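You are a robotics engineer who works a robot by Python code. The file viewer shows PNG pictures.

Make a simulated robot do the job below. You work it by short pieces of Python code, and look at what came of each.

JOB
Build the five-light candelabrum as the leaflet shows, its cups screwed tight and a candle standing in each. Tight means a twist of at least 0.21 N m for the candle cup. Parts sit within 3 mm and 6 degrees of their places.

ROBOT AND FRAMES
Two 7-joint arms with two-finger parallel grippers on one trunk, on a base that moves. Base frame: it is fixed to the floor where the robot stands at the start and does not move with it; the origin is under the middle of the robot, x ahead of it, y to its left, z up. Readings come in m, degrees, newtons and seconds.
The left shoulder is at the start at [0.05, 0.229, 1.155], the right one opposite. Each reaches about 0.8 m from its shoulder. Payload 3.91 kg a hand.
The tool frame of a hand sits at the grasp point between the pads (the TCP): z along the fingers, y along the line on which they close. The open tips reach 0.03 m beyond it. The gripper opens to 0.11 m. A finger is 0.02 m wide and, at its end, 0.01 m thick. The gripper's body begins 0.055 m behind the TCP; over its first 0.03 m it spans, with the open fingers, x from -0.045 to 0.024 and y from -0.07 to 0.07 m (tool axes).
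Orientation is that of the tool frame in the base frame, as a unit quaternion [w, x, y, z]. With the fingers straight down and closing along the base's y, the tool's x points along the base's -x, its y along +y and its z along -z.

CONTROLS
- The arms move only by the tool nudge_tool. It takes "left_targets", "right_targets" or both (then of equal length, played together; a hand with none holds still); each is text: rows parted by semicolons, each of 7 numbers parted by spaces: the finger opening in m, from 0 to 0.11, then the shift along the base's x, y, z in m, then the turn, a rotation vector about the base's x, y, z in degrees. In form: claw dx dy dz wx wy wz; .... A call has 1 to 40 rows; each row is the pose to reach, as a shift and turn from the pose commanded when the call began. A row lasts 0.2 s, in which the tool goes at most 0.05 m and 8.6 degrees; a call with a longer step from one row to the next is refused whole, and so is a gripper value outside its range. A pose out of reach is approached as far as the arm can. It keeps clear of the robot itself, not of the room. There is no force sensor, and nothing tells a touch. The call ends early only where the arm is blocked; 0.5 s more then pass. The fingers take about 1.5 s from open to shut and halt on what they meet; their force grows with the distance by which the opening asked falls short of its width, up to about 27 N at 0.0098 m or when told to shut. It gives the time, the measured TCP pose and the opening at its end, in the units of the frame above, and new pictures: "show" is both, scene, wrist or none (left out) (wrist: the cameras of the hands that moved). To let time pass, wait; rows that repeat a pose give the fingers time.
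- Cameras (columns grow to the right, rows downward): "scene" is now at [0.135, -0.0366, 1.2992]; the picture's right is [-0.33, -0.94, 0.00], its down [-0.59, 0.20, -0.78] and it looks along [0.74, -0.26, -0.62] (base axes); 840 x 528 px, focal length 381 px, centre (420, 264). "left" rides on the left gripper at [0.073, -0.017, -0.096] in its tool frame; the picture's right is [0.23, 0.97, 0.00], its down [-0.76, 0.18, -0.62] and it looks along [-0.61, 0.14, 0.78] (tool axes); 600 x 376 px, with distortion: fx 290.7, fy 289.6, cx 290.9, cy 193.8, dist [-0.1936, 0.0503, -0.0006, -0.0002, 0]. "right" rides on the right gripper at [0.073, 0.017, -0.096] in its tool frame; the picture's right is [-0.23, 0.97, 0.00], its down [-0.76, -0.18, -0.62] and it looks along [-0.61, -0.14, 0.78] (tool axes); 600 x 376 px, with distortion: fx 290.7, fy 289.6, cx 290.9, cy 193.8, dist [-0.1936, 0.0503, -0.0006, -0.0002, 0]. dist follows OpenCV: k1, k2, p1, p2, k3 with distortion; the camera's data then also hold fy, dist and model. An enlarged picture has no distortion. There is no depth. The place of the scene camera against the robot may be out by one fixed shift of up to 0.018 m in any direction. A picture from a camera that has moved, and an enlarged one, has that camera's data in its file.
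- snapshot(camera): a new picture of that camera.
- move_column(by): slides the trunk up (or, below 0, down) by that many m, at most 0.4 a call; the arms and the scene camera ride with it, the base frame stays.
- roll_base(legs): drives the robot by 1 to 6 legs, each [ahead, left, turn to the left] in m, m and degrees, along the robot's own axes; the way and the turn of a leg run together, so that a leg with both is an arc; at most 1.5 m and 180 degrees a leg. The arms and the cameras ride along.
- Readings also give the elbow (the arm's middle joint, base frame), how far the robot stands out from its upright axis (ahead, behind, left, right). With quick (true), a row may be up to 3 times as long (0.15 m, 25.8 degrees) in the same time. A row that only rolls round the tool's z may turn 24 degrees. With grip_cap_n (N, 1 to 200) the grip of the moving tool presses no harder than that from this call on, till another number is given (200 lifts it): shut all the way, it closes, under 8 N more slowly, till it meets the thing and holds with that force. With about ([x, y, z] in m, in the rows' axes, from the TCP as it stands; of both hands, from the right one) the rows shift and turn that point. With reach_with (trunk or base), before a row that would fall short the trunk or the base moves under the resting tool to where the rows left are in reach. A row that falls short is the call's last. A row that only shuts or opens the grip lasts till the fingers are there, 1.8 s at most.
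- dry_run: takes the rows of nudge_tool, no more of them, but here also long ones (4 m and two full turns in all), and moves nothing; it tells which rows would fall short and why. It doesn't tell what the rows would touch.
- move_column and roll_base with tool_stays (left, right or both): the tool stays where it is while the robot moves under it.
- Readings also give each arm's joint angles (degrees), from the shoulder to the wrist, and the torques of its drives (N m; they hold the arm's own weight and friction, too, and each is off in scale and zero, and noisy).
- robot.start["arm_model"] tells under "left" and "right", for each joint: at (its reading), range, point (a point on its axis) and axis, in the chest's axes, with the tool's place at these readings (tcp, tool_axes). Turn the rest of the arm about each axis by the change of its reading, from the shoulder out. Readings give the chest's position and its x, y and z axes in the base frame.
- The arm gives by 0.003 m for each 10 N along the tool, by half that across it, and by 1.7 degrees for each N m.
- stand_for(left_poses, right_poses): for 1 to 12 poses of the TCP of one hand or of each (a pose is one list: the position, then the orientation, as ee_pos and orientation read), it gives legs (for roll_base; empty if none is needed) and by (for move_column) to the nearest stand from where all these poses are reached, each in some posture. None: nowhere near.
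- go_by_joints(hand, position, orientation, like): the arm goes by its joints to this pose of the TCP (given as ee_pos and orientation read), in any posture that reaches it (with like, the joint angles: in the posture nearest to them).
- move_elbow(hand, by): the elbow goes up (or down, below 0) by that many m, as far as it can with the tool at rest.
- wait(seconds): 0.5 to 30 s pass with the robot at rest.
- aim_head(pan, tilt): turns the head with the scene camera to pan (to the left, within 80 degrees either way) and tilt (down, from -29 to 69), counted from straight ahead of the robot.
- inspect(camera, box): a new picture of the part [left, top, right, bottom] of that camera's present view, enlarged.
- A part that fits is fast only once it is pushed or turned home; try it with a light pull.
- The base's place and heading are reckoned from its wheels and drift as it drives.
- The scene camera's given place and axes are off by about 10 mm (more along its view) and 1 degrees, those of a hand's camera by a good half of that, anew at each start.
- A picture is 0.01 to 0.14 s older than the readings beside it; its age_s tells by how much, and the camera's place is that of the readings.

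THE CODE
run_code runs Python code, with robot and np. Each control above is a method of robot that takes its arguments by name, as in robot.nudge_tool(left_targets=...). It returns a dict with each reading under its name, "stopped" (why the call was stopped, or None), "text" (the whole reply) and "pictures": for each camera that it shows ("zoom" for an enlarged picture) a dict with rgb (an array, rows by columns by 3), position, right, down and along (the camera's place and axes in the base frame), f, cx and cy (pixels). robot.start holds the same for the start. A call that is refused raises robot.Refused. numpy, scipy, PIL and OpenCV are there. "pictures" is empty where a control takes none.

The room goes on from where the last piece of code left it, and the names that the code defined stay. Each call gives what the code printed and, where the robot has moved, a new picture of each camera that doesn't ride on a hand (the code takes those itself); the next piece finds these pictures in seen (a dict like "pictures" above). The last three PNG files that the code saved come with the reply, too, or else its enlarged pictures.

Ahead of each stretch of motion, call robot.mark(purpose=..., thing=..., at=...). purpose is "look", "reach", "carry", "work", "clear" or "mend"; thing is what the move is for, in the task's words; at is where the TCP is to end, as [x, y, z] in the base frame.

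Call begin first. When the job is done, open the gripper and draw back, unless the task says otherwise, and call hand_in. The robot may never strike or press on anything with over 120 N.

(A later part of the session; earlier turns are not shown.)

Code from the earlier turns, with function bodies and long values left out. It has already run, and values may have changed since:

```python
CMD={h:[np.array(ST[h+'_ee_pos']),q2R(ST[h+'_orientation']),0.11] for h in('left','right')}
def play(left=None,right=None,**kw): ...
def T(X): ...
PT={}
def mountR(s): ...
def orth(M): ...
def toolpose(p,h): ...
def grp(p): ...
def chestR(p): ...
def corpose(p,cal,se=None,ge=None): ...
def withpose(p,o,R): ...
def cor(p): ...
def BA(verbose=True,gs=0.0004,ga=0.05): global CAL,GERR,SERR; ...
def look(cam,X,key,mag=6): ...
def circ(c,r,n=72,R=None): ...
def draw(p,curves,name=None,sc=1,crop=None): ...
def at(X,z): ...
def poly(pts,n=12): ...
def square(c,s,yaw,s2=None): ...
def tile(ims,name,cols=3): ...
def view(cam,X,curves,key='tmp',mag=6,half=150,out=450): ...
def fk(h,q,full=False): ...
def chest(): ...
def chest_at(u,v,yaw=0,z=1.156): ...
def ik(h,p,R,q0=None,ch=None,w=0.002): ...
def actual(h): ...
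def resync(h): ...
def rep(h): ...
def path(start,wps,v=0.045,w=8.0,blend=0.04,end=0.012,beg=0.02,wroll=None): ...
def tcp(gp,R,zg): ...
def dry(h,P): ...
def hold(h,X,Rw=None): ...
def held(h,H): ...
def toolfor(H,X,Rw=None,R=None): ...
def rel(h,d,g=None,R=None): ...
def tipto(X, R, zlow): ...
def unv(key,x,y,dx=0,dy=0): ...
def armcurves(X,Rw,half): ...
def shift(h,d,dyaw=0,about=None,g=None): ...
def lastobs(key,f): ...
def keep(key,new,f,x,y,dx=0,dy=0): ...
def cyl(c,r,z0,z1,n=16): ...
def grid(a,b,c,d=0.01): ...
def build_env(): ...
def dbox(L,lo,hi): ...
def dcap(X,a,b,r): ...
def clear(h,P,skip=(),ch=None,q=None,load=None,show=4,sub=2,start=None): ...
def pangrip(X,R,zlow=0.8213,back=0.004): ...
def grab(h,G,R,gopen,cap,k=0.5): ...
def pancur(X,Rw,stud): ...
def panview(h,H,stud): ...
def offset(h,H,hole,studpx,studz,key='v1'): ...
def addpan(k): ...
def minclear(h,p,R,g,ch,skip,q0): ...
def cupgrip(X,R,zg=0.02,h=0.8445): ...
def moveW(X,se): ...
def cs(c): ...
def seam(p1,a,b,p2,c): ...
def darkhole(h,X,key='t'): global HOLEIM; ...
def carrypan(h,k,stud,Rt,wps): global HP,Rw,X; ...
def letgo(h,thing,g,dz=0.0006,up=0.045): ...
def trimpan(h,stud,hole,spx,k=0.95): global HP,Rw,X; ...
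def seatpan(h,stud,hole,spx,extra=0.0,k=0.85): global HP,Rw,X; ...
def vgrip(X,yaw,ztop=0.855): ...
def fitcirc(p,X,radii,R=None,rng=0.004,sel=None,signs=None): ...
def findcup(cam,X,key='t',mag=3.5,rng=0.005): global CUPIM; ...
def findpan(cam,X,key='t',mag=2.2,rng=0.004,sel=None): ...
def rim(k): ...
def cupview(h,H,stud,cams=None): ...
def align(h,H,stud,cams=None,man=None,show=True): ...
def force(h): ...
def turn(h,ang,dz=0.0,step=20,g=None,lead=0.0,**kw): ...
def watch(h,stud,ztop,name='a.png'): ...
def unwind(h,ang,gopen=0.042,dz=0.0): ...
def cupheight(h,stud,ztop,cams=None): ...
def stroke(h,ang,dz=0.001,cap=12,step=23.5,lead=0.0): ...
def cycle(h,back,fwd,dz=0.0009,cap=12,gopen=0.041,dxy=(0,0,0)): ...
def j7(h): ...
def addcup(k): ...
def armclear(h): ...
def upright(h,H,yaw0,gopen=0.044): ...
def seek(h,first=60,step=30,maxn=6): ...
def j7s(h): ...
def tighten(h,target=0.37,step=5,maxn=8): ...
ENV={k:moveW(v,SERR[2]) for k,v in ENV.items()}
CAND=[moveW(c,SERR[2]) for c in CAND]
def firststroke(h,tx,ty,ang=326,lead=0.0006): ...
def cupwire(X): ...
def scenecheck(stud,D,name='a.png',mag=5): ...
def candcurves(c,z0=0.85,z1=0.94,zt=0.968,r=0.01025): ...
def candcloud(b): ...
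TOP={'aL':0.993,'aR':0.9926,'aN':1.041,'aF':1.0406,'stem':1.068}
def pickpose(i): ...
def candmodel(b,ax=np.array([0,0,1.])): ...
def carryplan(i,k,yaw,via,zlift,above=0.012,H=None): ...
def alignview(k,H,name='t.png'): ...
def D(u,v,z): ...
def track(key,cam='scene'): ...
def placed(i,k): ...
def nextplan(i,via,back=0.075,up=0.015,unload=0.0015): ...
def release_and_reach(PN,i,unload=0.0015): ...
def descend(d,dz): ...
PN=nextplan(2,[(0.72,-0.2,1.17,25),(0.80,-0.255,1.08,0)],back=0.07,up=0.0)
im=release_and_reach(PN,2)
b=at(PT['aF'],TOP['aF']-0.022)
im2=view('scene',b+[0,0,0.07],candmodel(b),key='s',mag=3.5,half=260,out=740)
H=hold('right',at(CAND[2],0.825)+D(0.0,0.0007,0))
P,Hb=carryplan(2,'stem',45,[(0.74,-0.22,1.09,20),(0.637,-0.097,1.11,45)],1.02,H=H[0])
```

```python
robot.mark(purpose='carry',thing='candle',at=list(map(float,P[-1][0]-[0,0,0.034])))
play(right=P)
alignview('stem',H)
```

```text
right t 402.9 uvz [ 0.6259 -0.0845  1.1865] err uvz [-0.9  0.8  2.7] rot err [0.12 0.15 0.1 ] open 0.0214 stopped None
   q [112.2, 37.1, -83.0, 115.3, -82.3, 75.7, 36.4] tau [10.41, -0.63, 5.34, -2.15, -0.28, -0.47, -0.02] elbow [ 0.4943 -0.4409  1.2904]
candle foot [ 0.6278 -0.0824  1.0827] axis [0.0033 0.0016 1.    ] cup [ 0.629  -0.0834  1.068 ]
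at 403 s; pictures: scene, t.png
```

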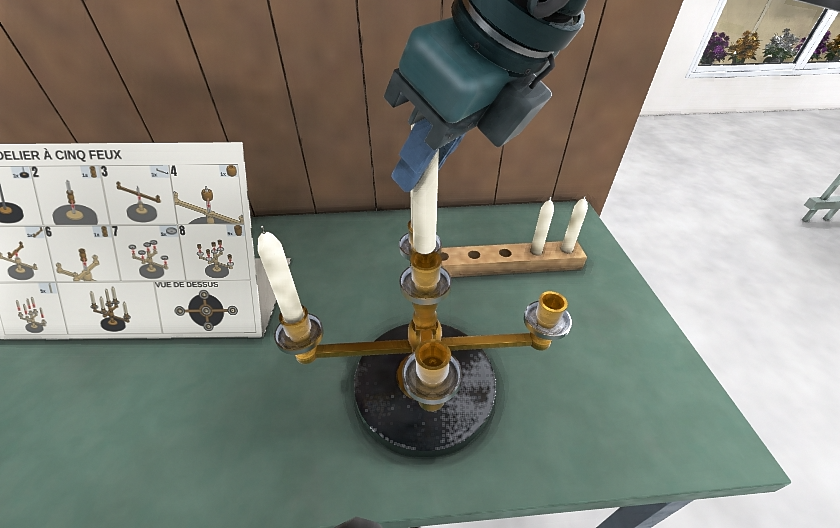

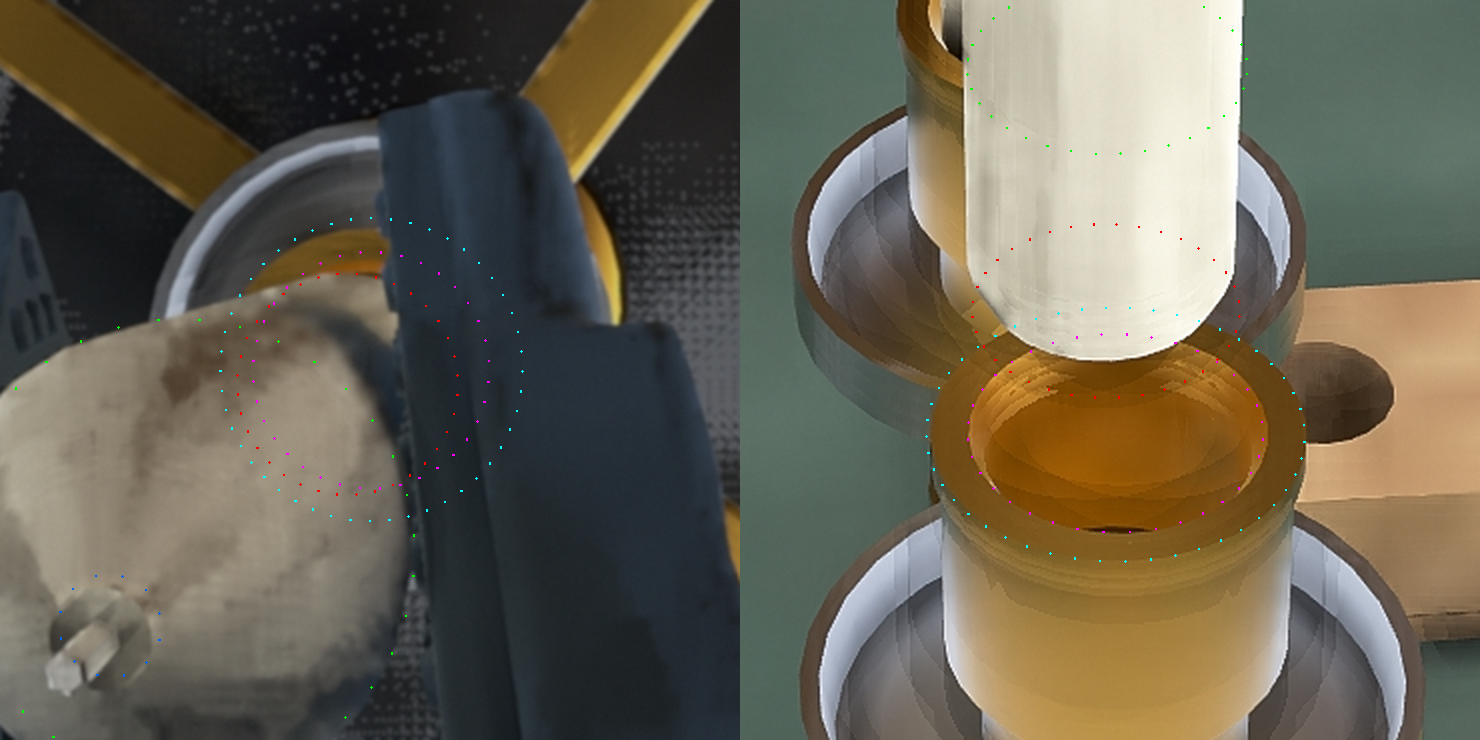

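```python
play(right=descend(D(0.0006,-0.0014,0),0.039))
alignview('stem',H)
```

```text
right t 404.4 uvz [ 0.6274 -0.0863  1.1475] err uvz [0.1 0.4 2.6] rot err [0.22 0.28 0.06] open 0.0214 stopped None
   q [108.2, 38.4, -85.6, 118.7, -87.5, 72.5, 38.0] tau [8.89, -0.49, 3.88, -1.55, -0.67, -0.3, -0.04] elbow [ 0.497  -0.4453  1.273 ]
candle foot [ 0.6292 -0.084   1.0436] axis [ 0.0056 -0.0001  1.    ] cup [ 0.629  -0.0834  1.068 ]
at 404 s; pictures: scene, t.png
```

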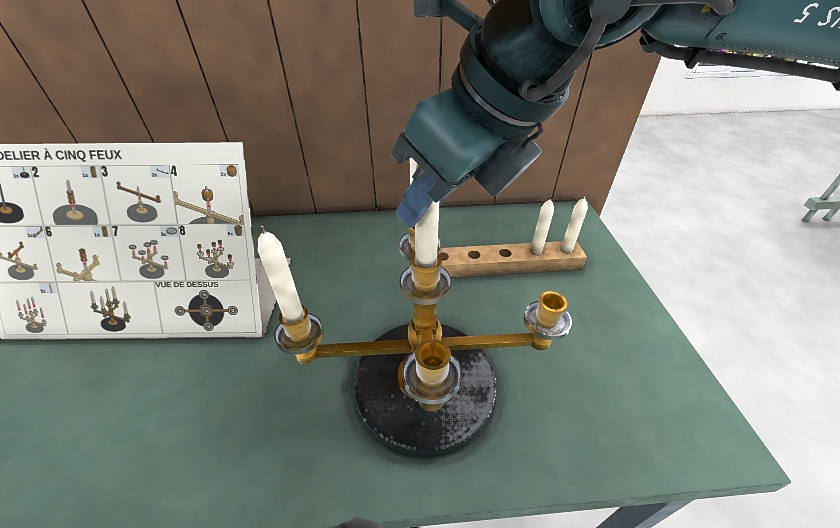

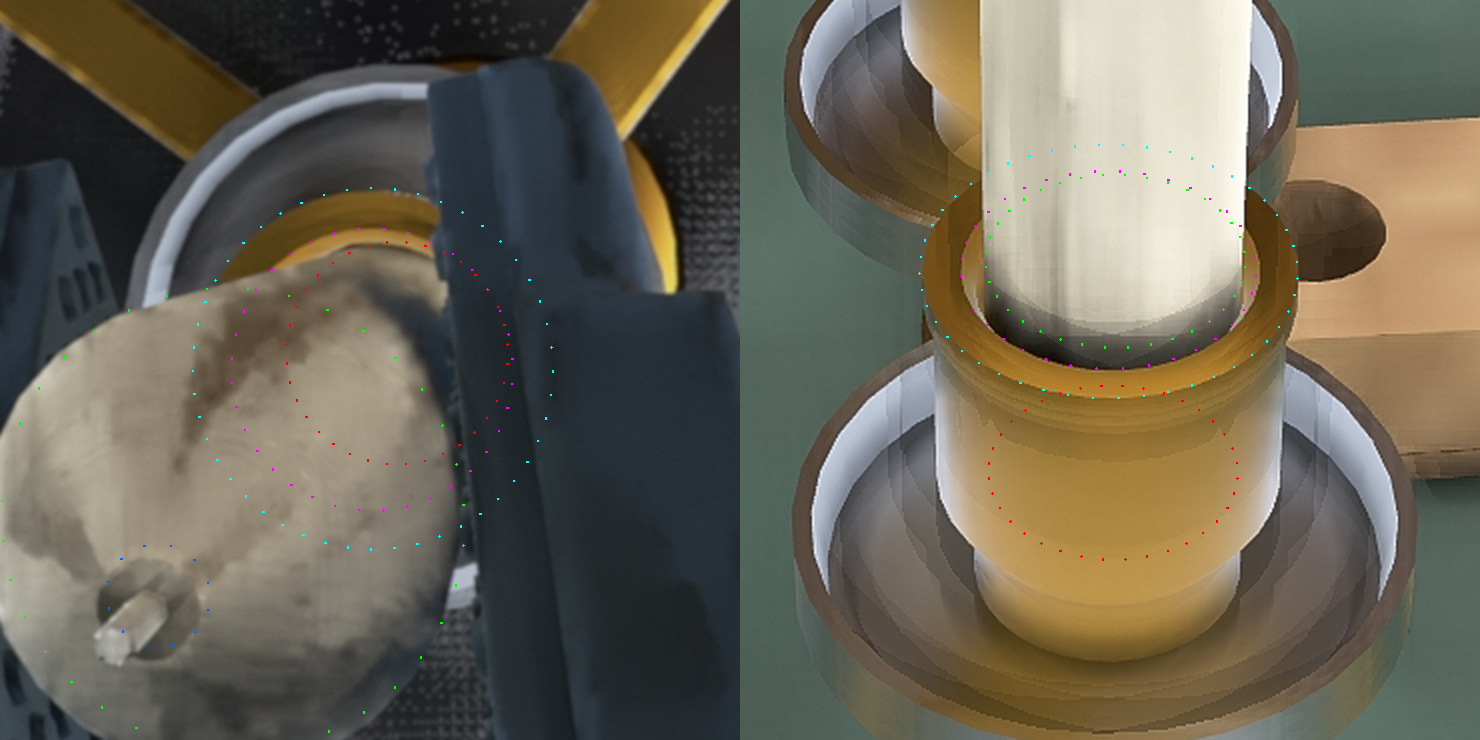

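```python
placed(2,'stem')
PN=nextplan(3,[(0.65,-0.22,1.2,30),(0.79,-0.315,1.08,0)],back=0.07,up=0.0)
def rowclear(P,k,s):
    for j,x in enumerate(P[:8]):
        print(j,np.round(T(x[0]),3),end=' ');clear('right',[x],skip=[n for n in ENV if n not in k],show=2)
rowclear(PN,('c_stem','c_aF'),None)
```

```text
clear: [(('c_stem', 'finger'), 8, 1), (('cand3', 'finger'), 9, 12), (('cand4', 'finger'), 12, 14), (('cand4', 'body'), 17, 15), (('cand3', 'body'), 17, 15), (('c_stem', 'body'), 24, 0)] q end [  84.   40.  -98.   70. -109.   52.   38.]
16 every row is in reach
0 [ 0.62  -0.094  1.164] clear: [(('c_stem', 'finger'), 9, 0), (('c_stem', 'body'), 34, 0)] q end [110.  39. -84. 119. -85.  74.  38.]
1 [ 0.609 -0.106  1.192] clear: [(('c_stem', 'finger'), 10, 0)] q end [113.  41. -81. 119. -81.  77.  37.]
2 [ 0.614 -0.137  1.205] clear: [(('c_stem', 'finger'), 19, 0)] q end [114.  46. -81. 119. -79.  80.  36.]
3 [ 0.632 -0.178  1.203] clear: [] q end [114.  51. -82. 118. -80.  81.  34.]
4 [ 0.651 -0.216  1.197] clear: [] q end [113.  56. -83. 116. -82.  82.  33.]
5 [ 0.679 -0.24   1.175] clear: [] q end [111.  57. -86. 114. -88.  80.  35.]
6 [ 0.71  -0.26   1.149] clear: [] q end [108.  57. -89. 110. -93.  77.  38.]
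7 [ 0.739 -0.281  1.123] clear: [] q end [106.  55. -92. 105. -97.  75.  40.]
at 404 s; pictures: scene
```

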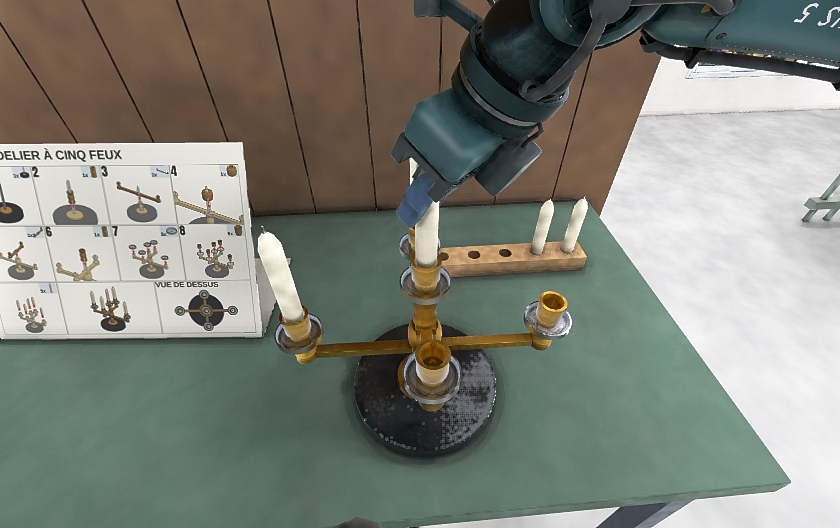

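```python
PN=nextplan(3,[(0.63,-0.23,1.2,30),(0.79,-0.315,1.08,0)],back=0.095,up=0.0)
rowclear(PN[:4],('c_stem','c_aF'),None)
im=release_and_reach(PN,3)
b=at(PT['stem'],TOP['stem']-0.022)
im2=view('scene',b+[0,0,0.07],candmodel(b),key='s',mag=3,half=260,out=740)
tile([im,im2],'t.png',2)
```

```text
clear: [(('c_stem', 'finger'), 9, 0), (('cand3', 'finger'), 9, 13), (('cand4', 'finger'), 12, 14), (('cand4', 'body'), 17, 16), (('cand3', 'body'), 17, 16), (('c_stem', 'body'), 24, 0)] q end [  84.   40.  -98.   70. -109.   52.   38.]
17 every row is in reach
0 [ 0.62  -0.094  1.164] clear: [(('c_stem', 'finger'), 9, 0), (('c_stem', 'body'), 34, 0)] q end [110.  39. -84. 119. -85.  74.  38.]
1 [ 0.609 -0.105  1.192] clear: [(('c_stem', 'finger'), 10, 0)] q end [113.  41. -81. 119. -81.  77.  37.]
2 [ 0.598 -0.126  1.223] clear: [(('c_stem', 'finger'), 28, 0)] q end [116.  44. -78. 119. -76.  81.  35.]
3 [ 0.608 -0.164  1.217] clear: [] q end [116.  50. -79. 120. -77.  82.  35.]
right t 405.3 uvz [ 0.6276 -0.0854  1.1469] err uvz [0.2 1.3 0.5] rot err [ 0.25 -0.22  0.07] open 0.0423 stopped None
   q [108.2, 38.6, -85.7, 119.1, -88.3, 72.3, 38.3] tau [10.67, -0.67, 5.3, -1.46, -0.38, -0.5, 0.05] elbow [ 0.4985 -0.4471  1.2703]
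right t 409.1 uvz [ 0.865  -0.3246  0.9283] err uvz [-0.1 -0.2  0.6] rot err [ 0.16 -0.15  0.06] open 0.0423 stopped None
   q [83.8, 39.9, -97.9, 69.4, -108.5, 51.8, 37.3] tau [14.14, 0.03, 5.27, 0.35, -0.33, -0.55, 0.06] elbow [ 0.5054 -0.4518  1.1602]
candle in tool [ 0.0002 -0.0001  0.0097]
at 409 s; pictures: scene, t.png
```

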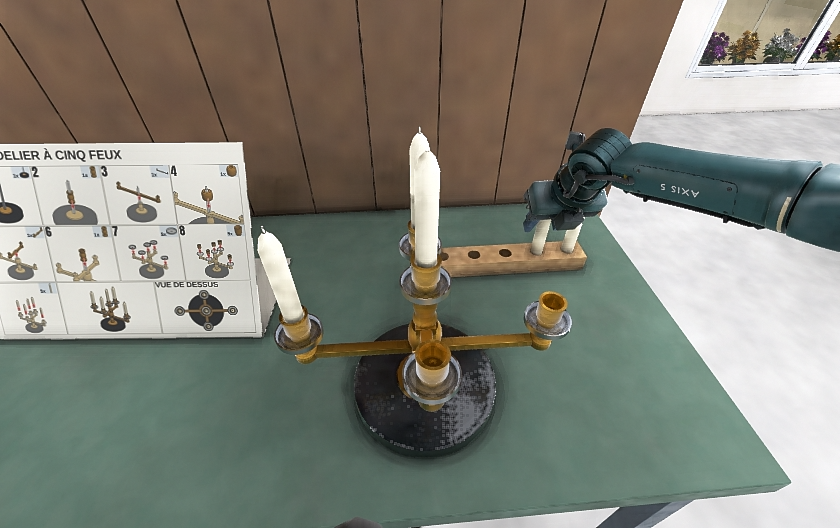

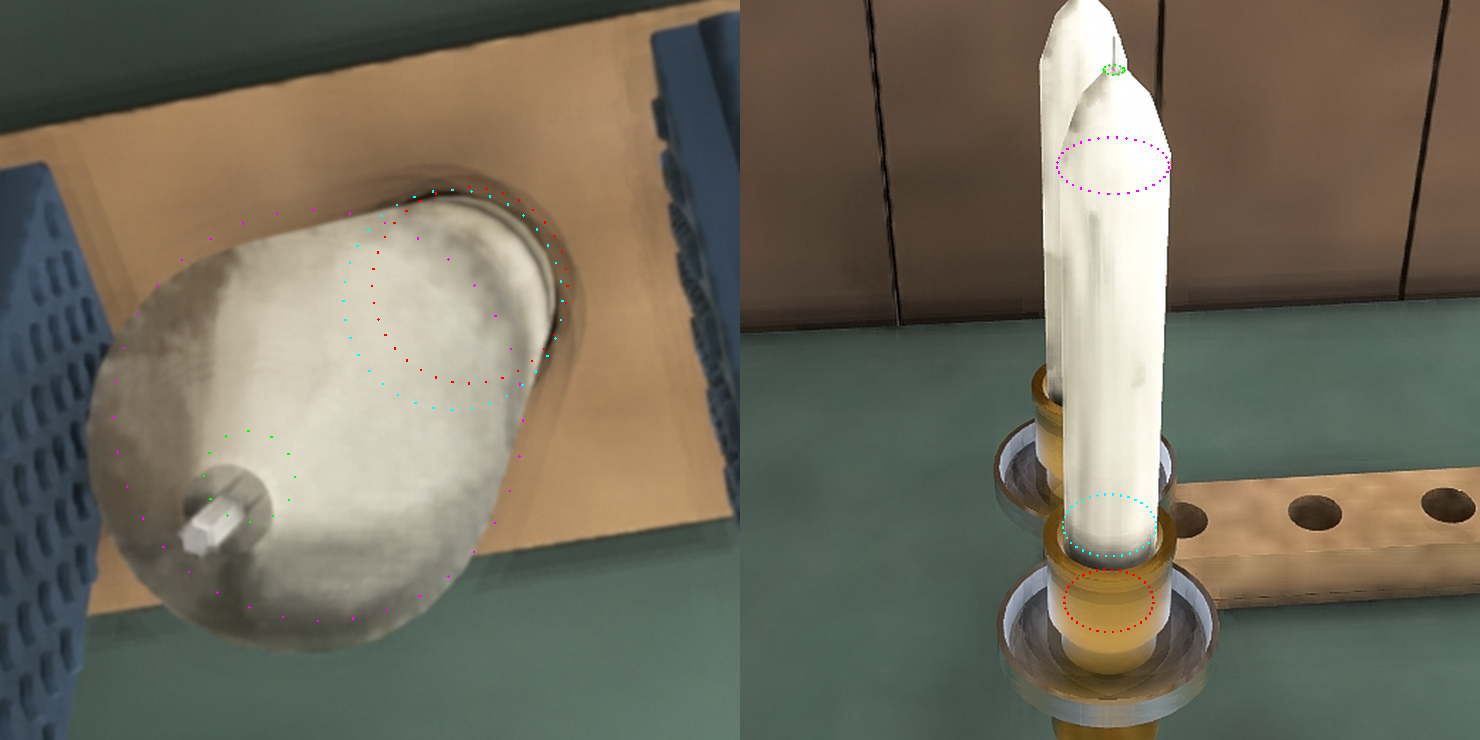

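```python
play(right=[rel('right',D(0,0.0007,0),0.0)],grip_cap_n=12)
H=hold('right',at(CAND[3],0.825)+D(-0.0008,0.0009,0))
print(H[0])
P,Hb=carryplan(3,'aN',58,[(0.70,-0.29,1.07,22),(0.555,-0.2,1.08,48),(0.535,-0.095,1.08,58)],1.0,H=H[0])
view('right',at(CAND[3],0.92),candmodel(held('right',H)[0]),key='g',mag=3.5,half=185,out=740).save('t.png')
print(dry('right',[(P[-1][0]-[0,0,0.038],P[-1][1],0.0),(P[-1][0]-[0,0,0.038]-P[-1][1].apply([0,0,0.09]),P[-1][1],0.0)]))
```

```text
right t 410.7 uvz [ 0.8645 -0.3245  0.9282] err uvz [-0.6 -0.7  0.6] rot err [-0.01 -0.07  0.06] open 0.0216 stopped None
   q [83.7, 39.8, -97.9, 69.5, -108.6, 51.8, 37.5] tau [14.87, -0.07, 5.33, 0.28, -0.26, -0.46, 0.02] elbow [ 0.5072 -0.4527  1.1574]
[-0.0476 -0.0009  0.0918]
clear: [(('cup_aN', 'load'), 6, 18), (('cand4', 'body'), 22, 0), (('cand4', 'finger'), 23, 0), (('aN', 'load'), 34, 18), (('pan_aN', 'load'), 35, 18), (('cand4', 'load'), 39, 2)] q end [112.  43. -81. 133. -79.  71.  37.]
19 every row is in reach [[0.87, -0.323, 0.836], [0.87, -0.323, 0.856], [0.87, -0.323, 0.891], [0.87, -0.323, 0.935], [0.869, -0.323, 0.98]]
every row is in reach
at 411 s; pictures: scene, t.png
```

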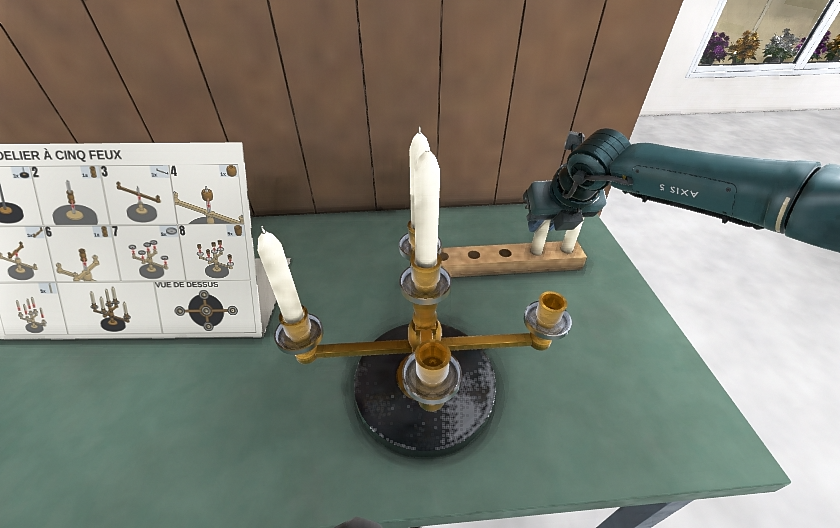

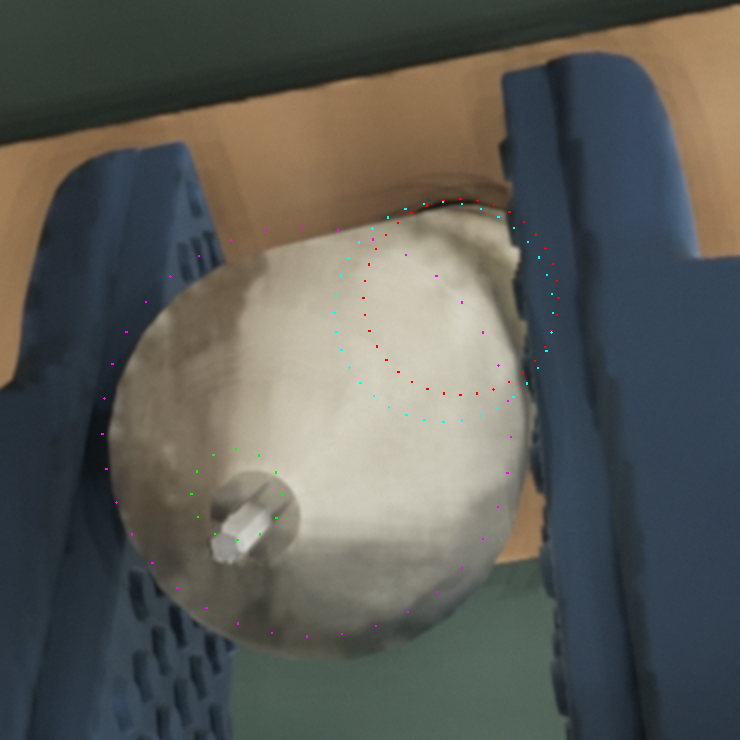

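```python
robot.mark(purpose='carry',thing='candle',at=list(map(float,P[-1][0]-[0,0,0.034])))
play(right=P)
alignview('aN',H)
```

```text
right t 415.0 uvz [ 0.5335 -0.0844  1.1579] err uvz [ 0.5 -0.1  1.7] rot err [-0.17  0.08 -0.06] open 0.0216 stopped None
   q [113.1, 42.7, -81.8, 133.0, -78.6, 70.7, 36.4] tau [8.38, -1.86, 4.24, -2.73, -0.38, -0.54, -0.04] elbow [ 0.4784 -0.4659  1.2839]
candle foot [ 0.5351 -0.0803  1.0546] axis [0.0022 0.004  1.    ] cup [ 0.5347 -0.0798  1.041 ]
at 415 s; pictures: scene, t.png
```

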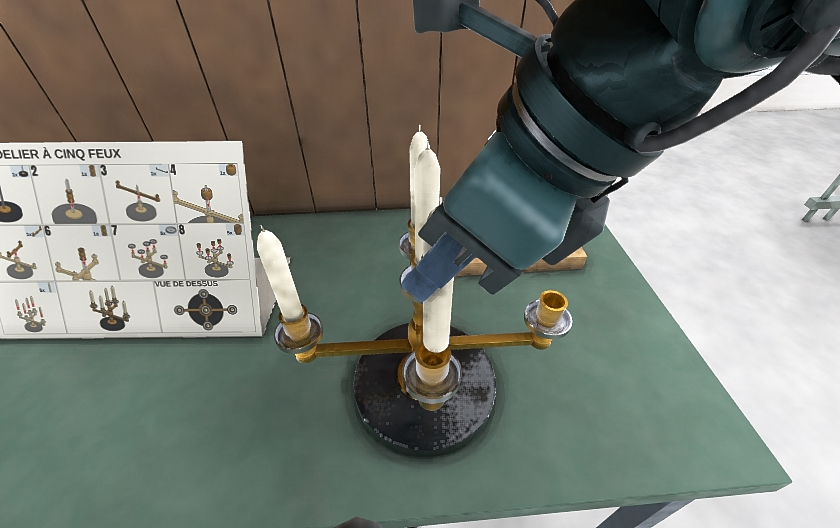

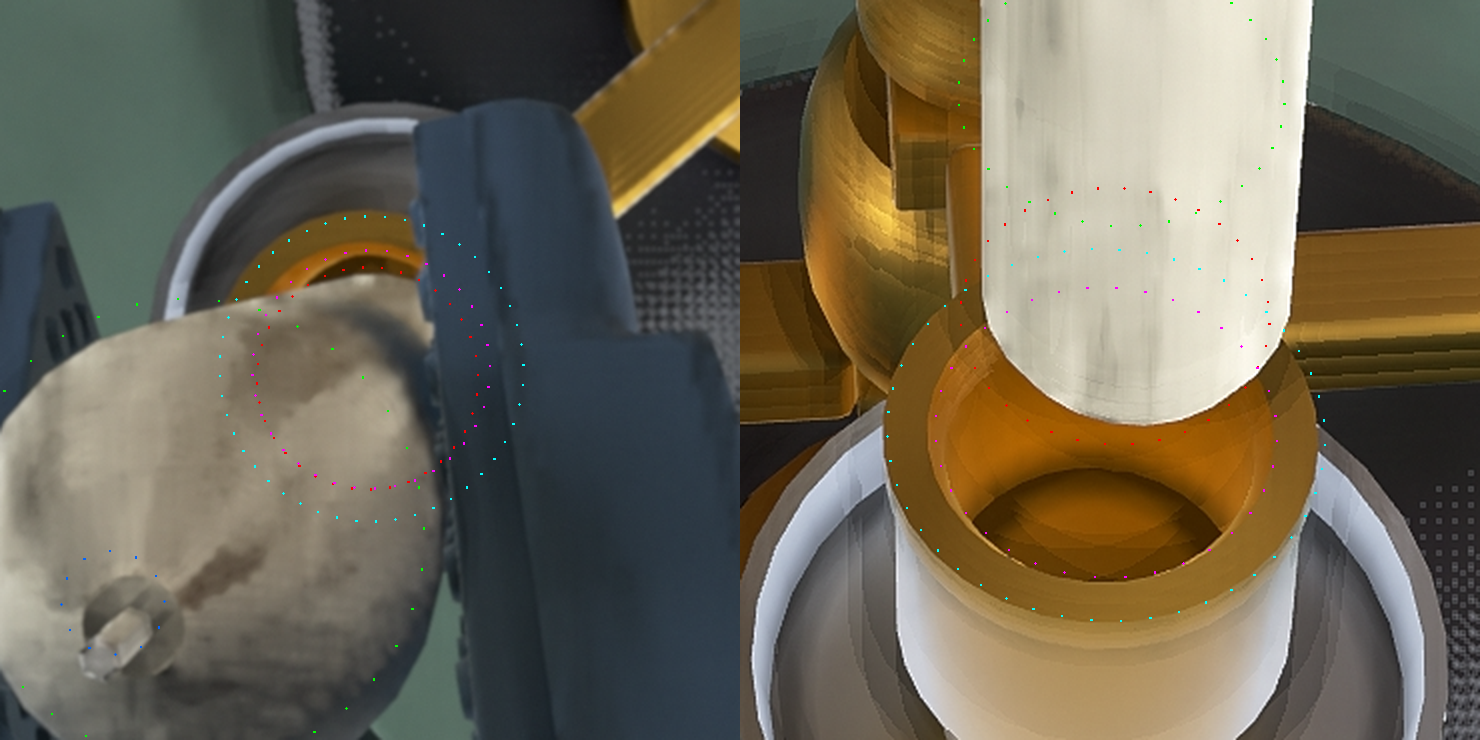

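```python
def descend(d,dz):
    p0=CMD['right'][0]+d;R=CMD['right'][1]
    zs=[0.004,0.010,0.018,0.026,dz-0.005,dz-0.002,dz]
    return [(p0-[0,0,z],R,0.0) for z in zs]
play(right=descend(D(0.0,0.0023,0),0.0373))
alignview('aN',H)
```

```text
right t 416.6 uvz [ 0.5332 -0.082   1.1216] err uvz [ 0.3 -0.   2.7] rot err [-0.06  0.09 -0.04] open 0.0216 stopped None
   q [109.1, 42.6, -85.2, 136.0, -85.8, 68.0, 39.0] tau [7.63, -1.08, 3.07, -1.32, -0.34, -0.29, 0.03] elbow [ 0.4846 -0.4624  1.2679]
candle foot [ 0.5348 -0.0777  1.0183] axis [0.0023 0.0021 1.    ] cup [ 0.5347 -0.0798  1.041 ]
at 417 s; pictures: scene, t.png
```

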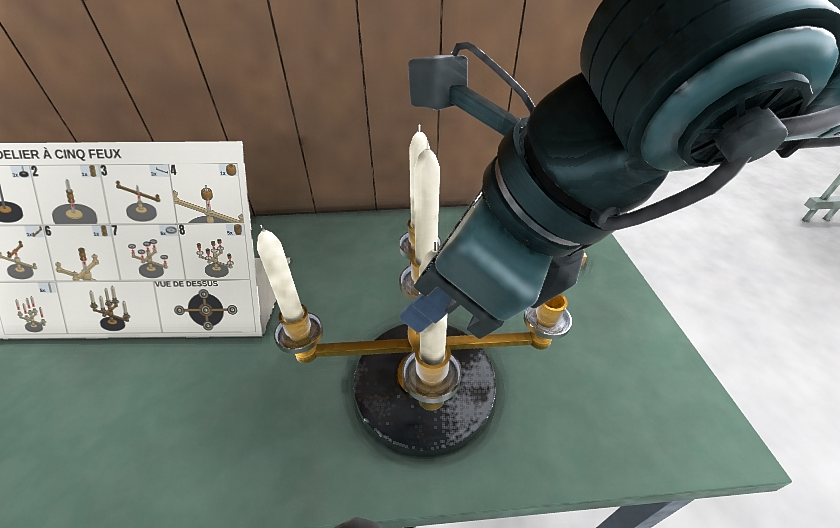

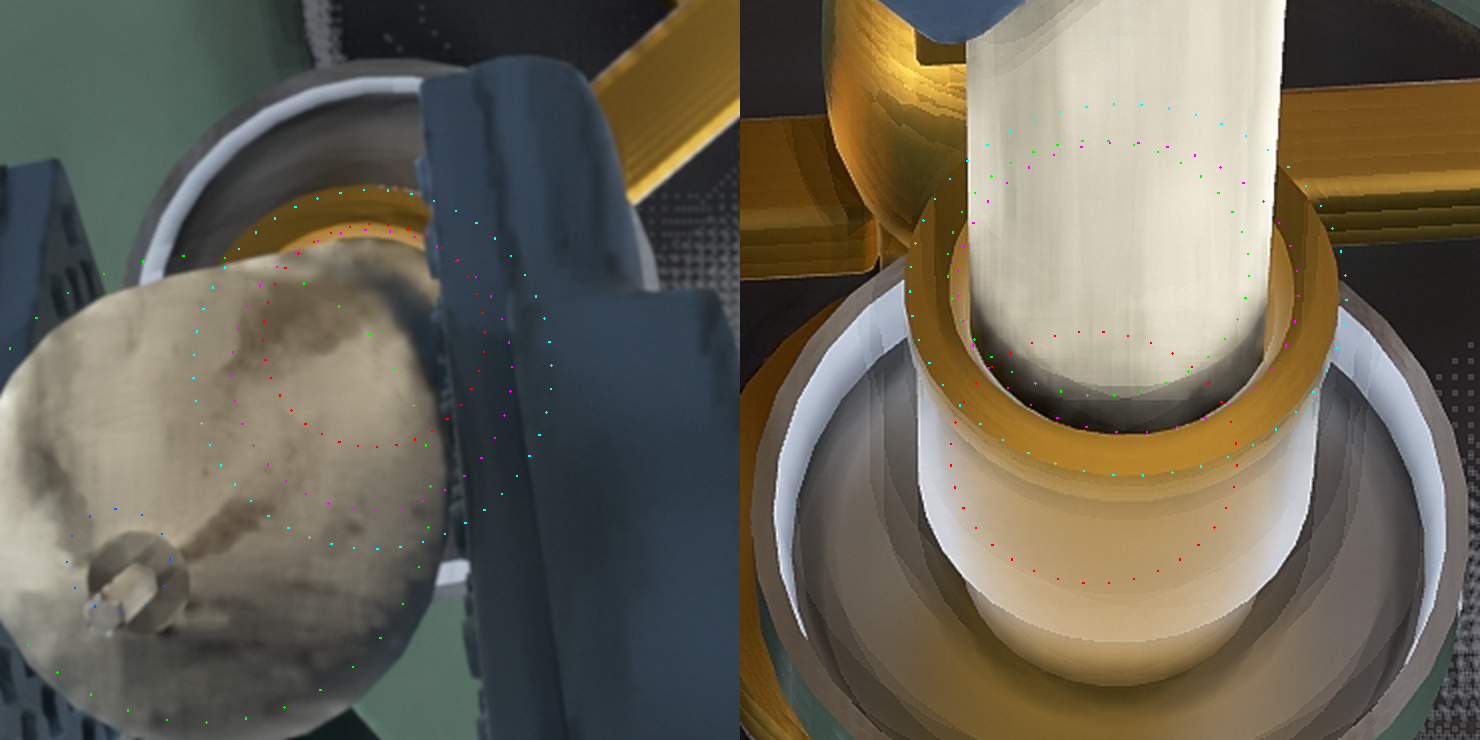

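```python
placed(3,'aN')
PN=nextplan(4,[(0.57,-0.27,1.18,35),(0.78,-0.375,1.07,0)],back=0.095,up=0.0)
rowclear(PN,('c_stem','c_aF','c_aN'),None)
```

```text
clear: [(('cand4', 'finger'), 9, 16), (('c_aN', 'finger'), 10, 0), (('cand4', 'body'), 17, 18), (('c_aN', 'body'), 25, 0)] q end [  82.   45.  -94.   67. -105.   51.   27.]
19 every row is in reach
0 [ 0.528 -0.09   1.138] clear: [(('c_aN', 'finger'), 10, 0), (('c_aN', 'body'), 35, 0)] q end [111.  44. -83. 136. -82.  69.  38.]
1 [ 0.519 -0.104  1.166] clear: [(('c_aN', 'finger'), 11, 0)] q end [114.  47. -79. 136. -75.  72.  35.]
2 [ 0.512 -0.127  1.198] clear: [(('c_aN', 'finger'), 30, 0)] q end [117.  51. -75. 135. -68.  77.  32.]
3 [ 0.526 -0.165  1.196] clear: [] q end [117.  59. -76. 135. -68.  79.  31.]
4 [ 0.543 -0.206  1.19 ] clear: [] q end [116.  66. -77. 134. -70.  81.  28.]
5 [ 0.56  -0.246  1.184] clear: [] q end [115.  72. -79. 133. -73.  82.  26.]
6 [ 0.586 -0.277  1.172] clear: [] q end [113.  75. -82. 130. -78.  82.  25.]
7 [ 0.621 -0.296  1.153] clear: [] q end [111.  74. -85. 126. -84.  80.  27.]
at 417 s; pictures: scene
```

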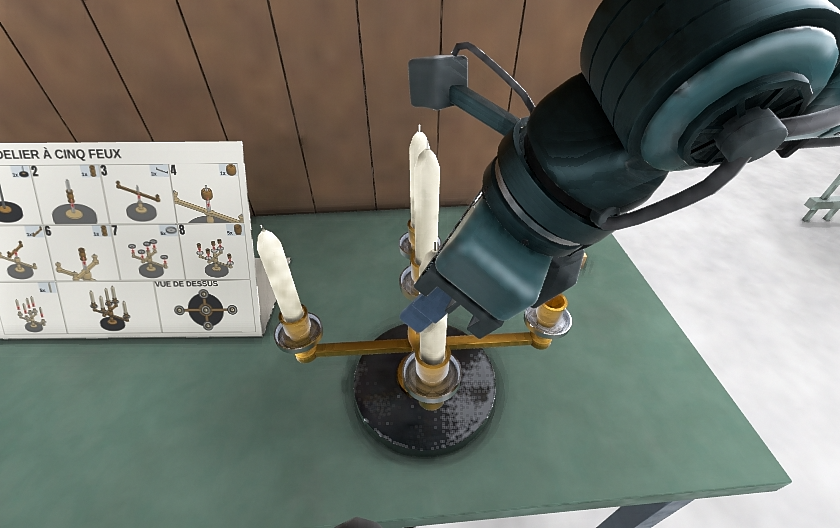

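```python
im=release_and_reach(PN,4)
b=at(PT['aN'],TOP['aN']-0.022)
im2=view('scene',b+[0,0,0.07],candmodel(b),key='s',mag=3,half=260,out=740)
tile([im,im2],'t.png',2)
```

```text
right t 417.3 uvz [ 0.5333 -0.0824  1.1218] err uvz [ 0.4 -0.4  1.3] rot err [-0.    0.08 -0.1 ] open 0.0423 stopped None
   q [108.9, 42.7, -85.4, 136.0, -86.1, 67.9, 39.0] tau [9.03, -1.74, 4.34, -1.64, -0.38, -0.47, 0.06] elbow [ 0.487  -0.4612  1.2686]
right t 421.5 uvz [ 0.8645 -0.3836  0.927 ] err uvz [ 0.5  1.3 -0.7] rot err [0.14 0.   0.03] open 0.0423 stopped None
   q [82.4, 44.6, -95.8, 65.8, -103.7, 49.9, 27.0] tau [14.97, 0.64, 5.21, 0.41, -0.29, -0.54, 0.06] elbow [ 0.4897 -0.4728  1.1553]
candle in tool [0.0004 0.0013 0.0083]
at 421 s; pictures: scene, t.png
```

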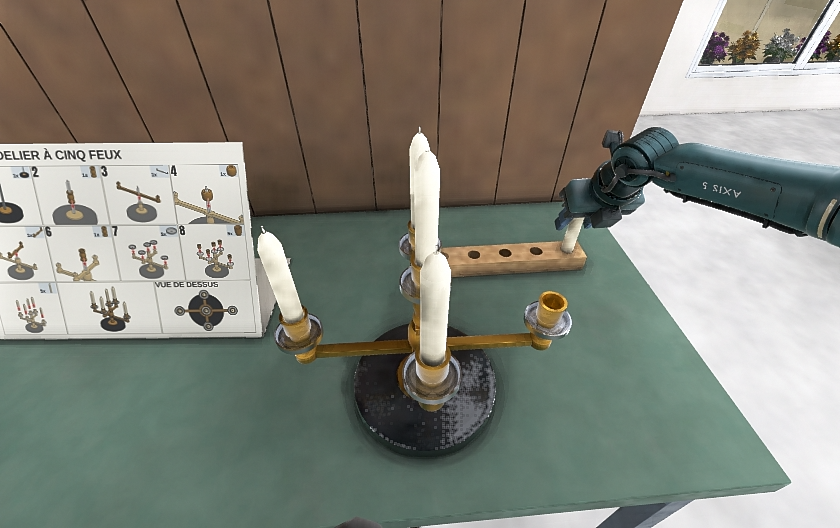

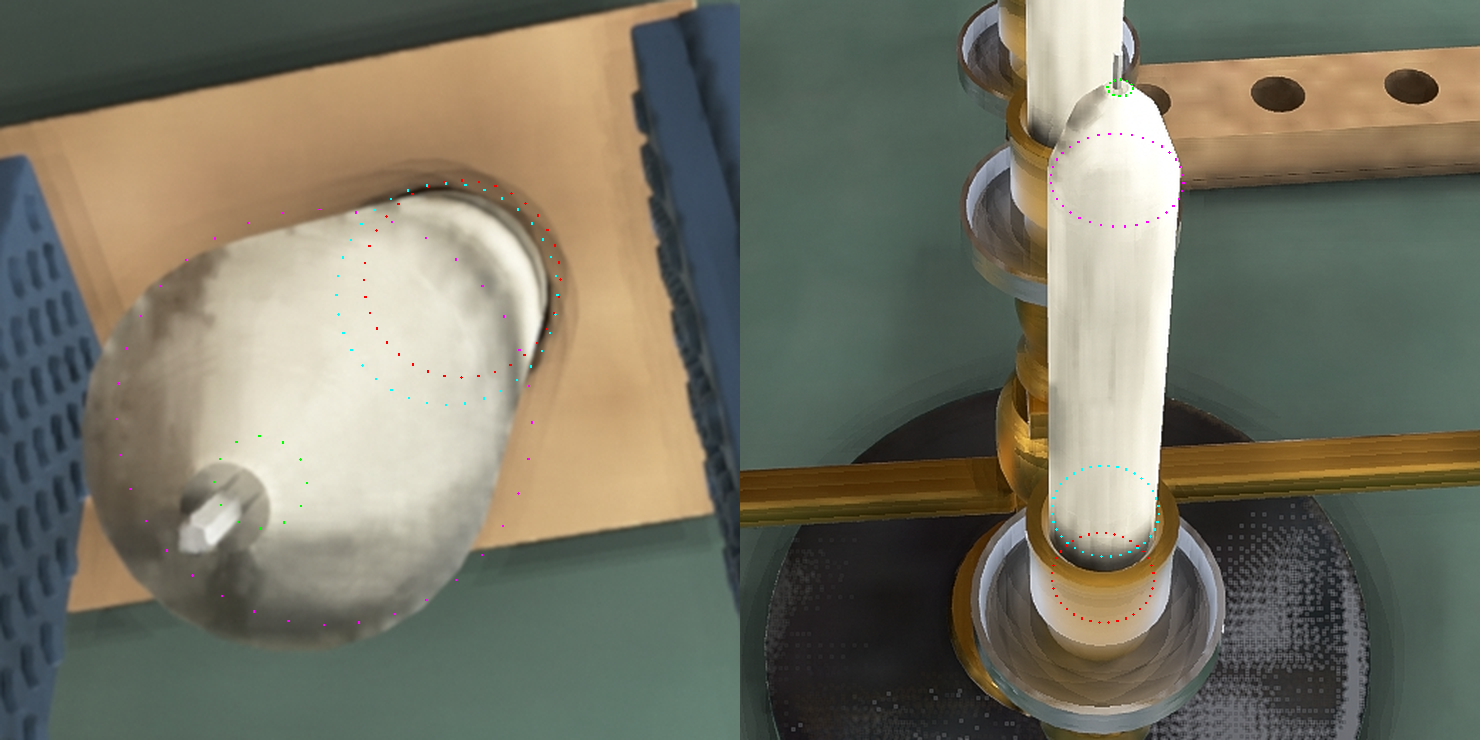

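```python
play(right=[rel('right',D(0,0.0002,0),0.0)],grip_cap_n=12)
H=(np.array([-0.0490,0.0003,0.0912]),hold('right',at(CAND[4],0.825))[1])
print(hold('right',at(CAND[4],0.825)+D(-0.0012,0.0012,0))[0])
P,Hb=carryplan(4,'aR',30,[(0.74,-0.31,1.02,15),(0.636,-0.24,1.035,30)],0.92,H=H[0])
view('right',at(CAND[4],0.92),candmodel(held('right',H)[0]),key='g',mag=3.5,half=185,out=740).save('t.png')
```

```text
right t 422.9 uvz [ 0.8644 -0.3836  0.9275] err uvz [ 0.3  1.1 -0.2] rot err [ 0.12 -0.04  0.04] open 0.0213 stopped None
   q [82.4, 44.6, -95.8, 65.9, -103.8, 49.9, 27.0] tau [14.59, 0.16, 5.14, 0.27, -0.17, -0.48, 0.02] elbow [ 0.489  -0.4714  1.1589]
[-0.0483  0.0003  0.0905]
clear: [(('cup_aR', 'load'), 6, 13), (('aR', 'load'), 33, 13), (('pan_aR', 'load'), 35, 13)] q end [106.  66. -88. 130. -92.  73.  36.]
14 every row is in reach [[0.867, -0.385, 0.836], [0.867, -0.385, 0.856], [0.867, -0.385, 0.89], [0.856, -0.378, 0.927], [0.824, -0.36, 0.953]]
at 423 s; pictures: scene, t.png
```

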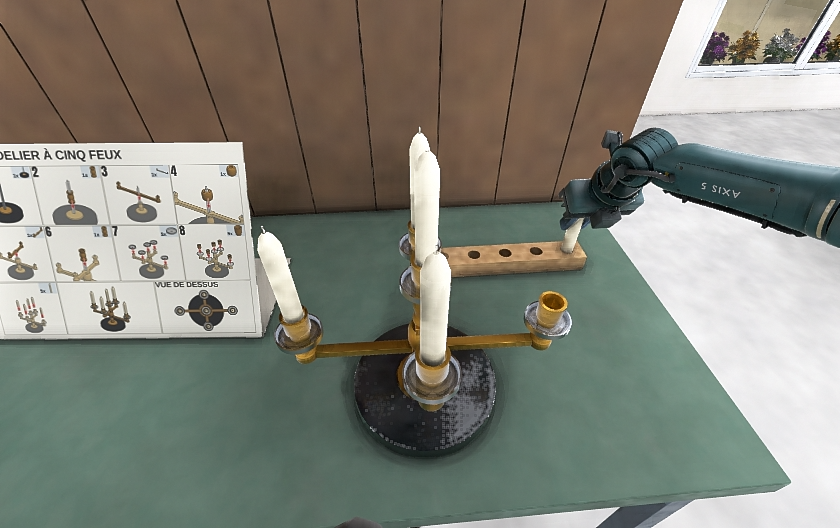

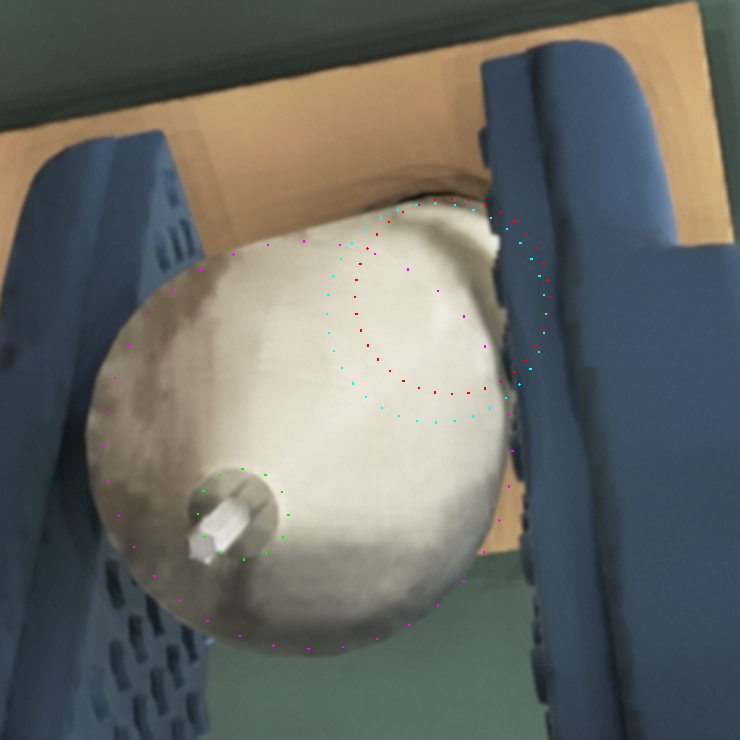

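```python
robot.mark(purpose='carry',thing='candle',at=list(map(float,P[-1][0]-[0,0,0.034])))
play(right=P)
alignview('aR',H)
```

```text
right t 426.2 uvz [ 0.6217 -0.234   1.1106] err uvz [-0.   0.3  2.5] rot err [ 0.14 -0.02  0.1 ] open 0.0213 stopped None
   q [104.9, 65.8, -87.7, 130.1, -92.3, 73.4, 36.1] tau [8.82, -1.73, 5.34, -0.95, -0.27, -0.43, 0.05] elbow [ 0.396  -0.5418  1.2254]
candle foot [ 0.6246 -0.2325  1.0071] axis [-0.0008 -0.0002  1.    ] cup [ 0.6246 -0.233   0.9926]
at 426 s; pictures: scene, t.png
```

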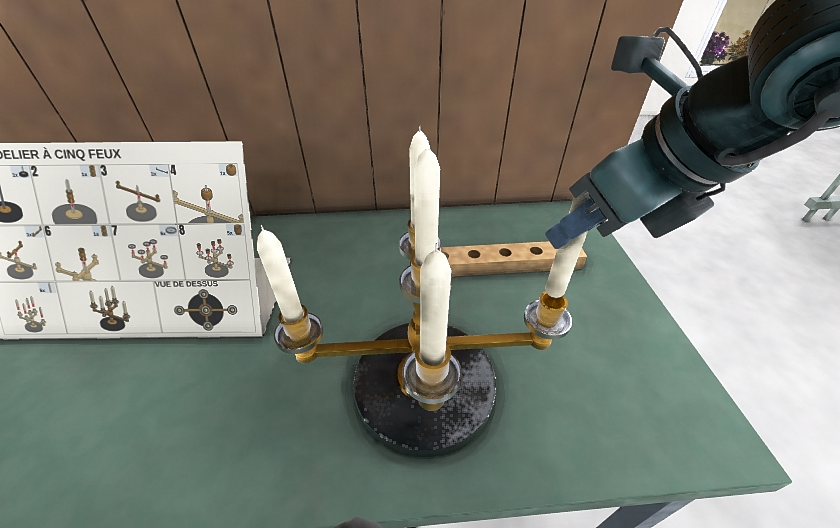

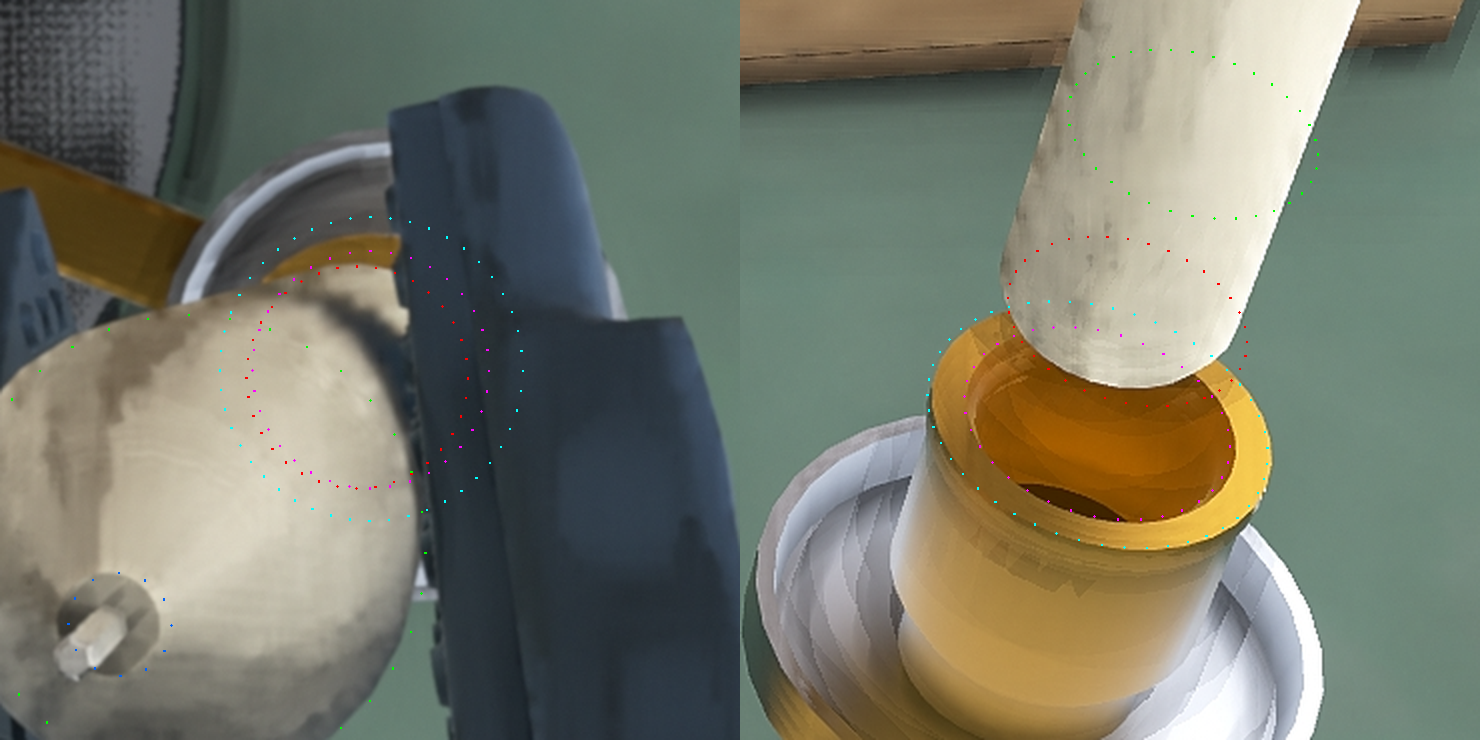

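```python
play(right=descend(D(-0.0017,-0.0003,0),0.0378))
alignview('aR',H)
```

```text
right t 428.0 uvz [ 0.6196 -0.2339  1.073 ] err uvz [-0.4  0.7  2.7] rot err [-0.26 -0.43 -0.01] open 0.0213 stopped None
   q [100.1, 66.9, -90.1, 132.4, -99.2, 69.8, 37.7] tau [5.64, -1.93, 3.13, 0.02, 0.41, -0.61, 0.0] elbow [ 0.3933 -0.5441  1.2128]
candle foot [ 0.6232 -0.2331  0.9695] axis [-0.0079  0.0067  0.9999] cup [ 0.6246 -0.233   0.9926]
at 428 s; pictures: scene, t.png
```

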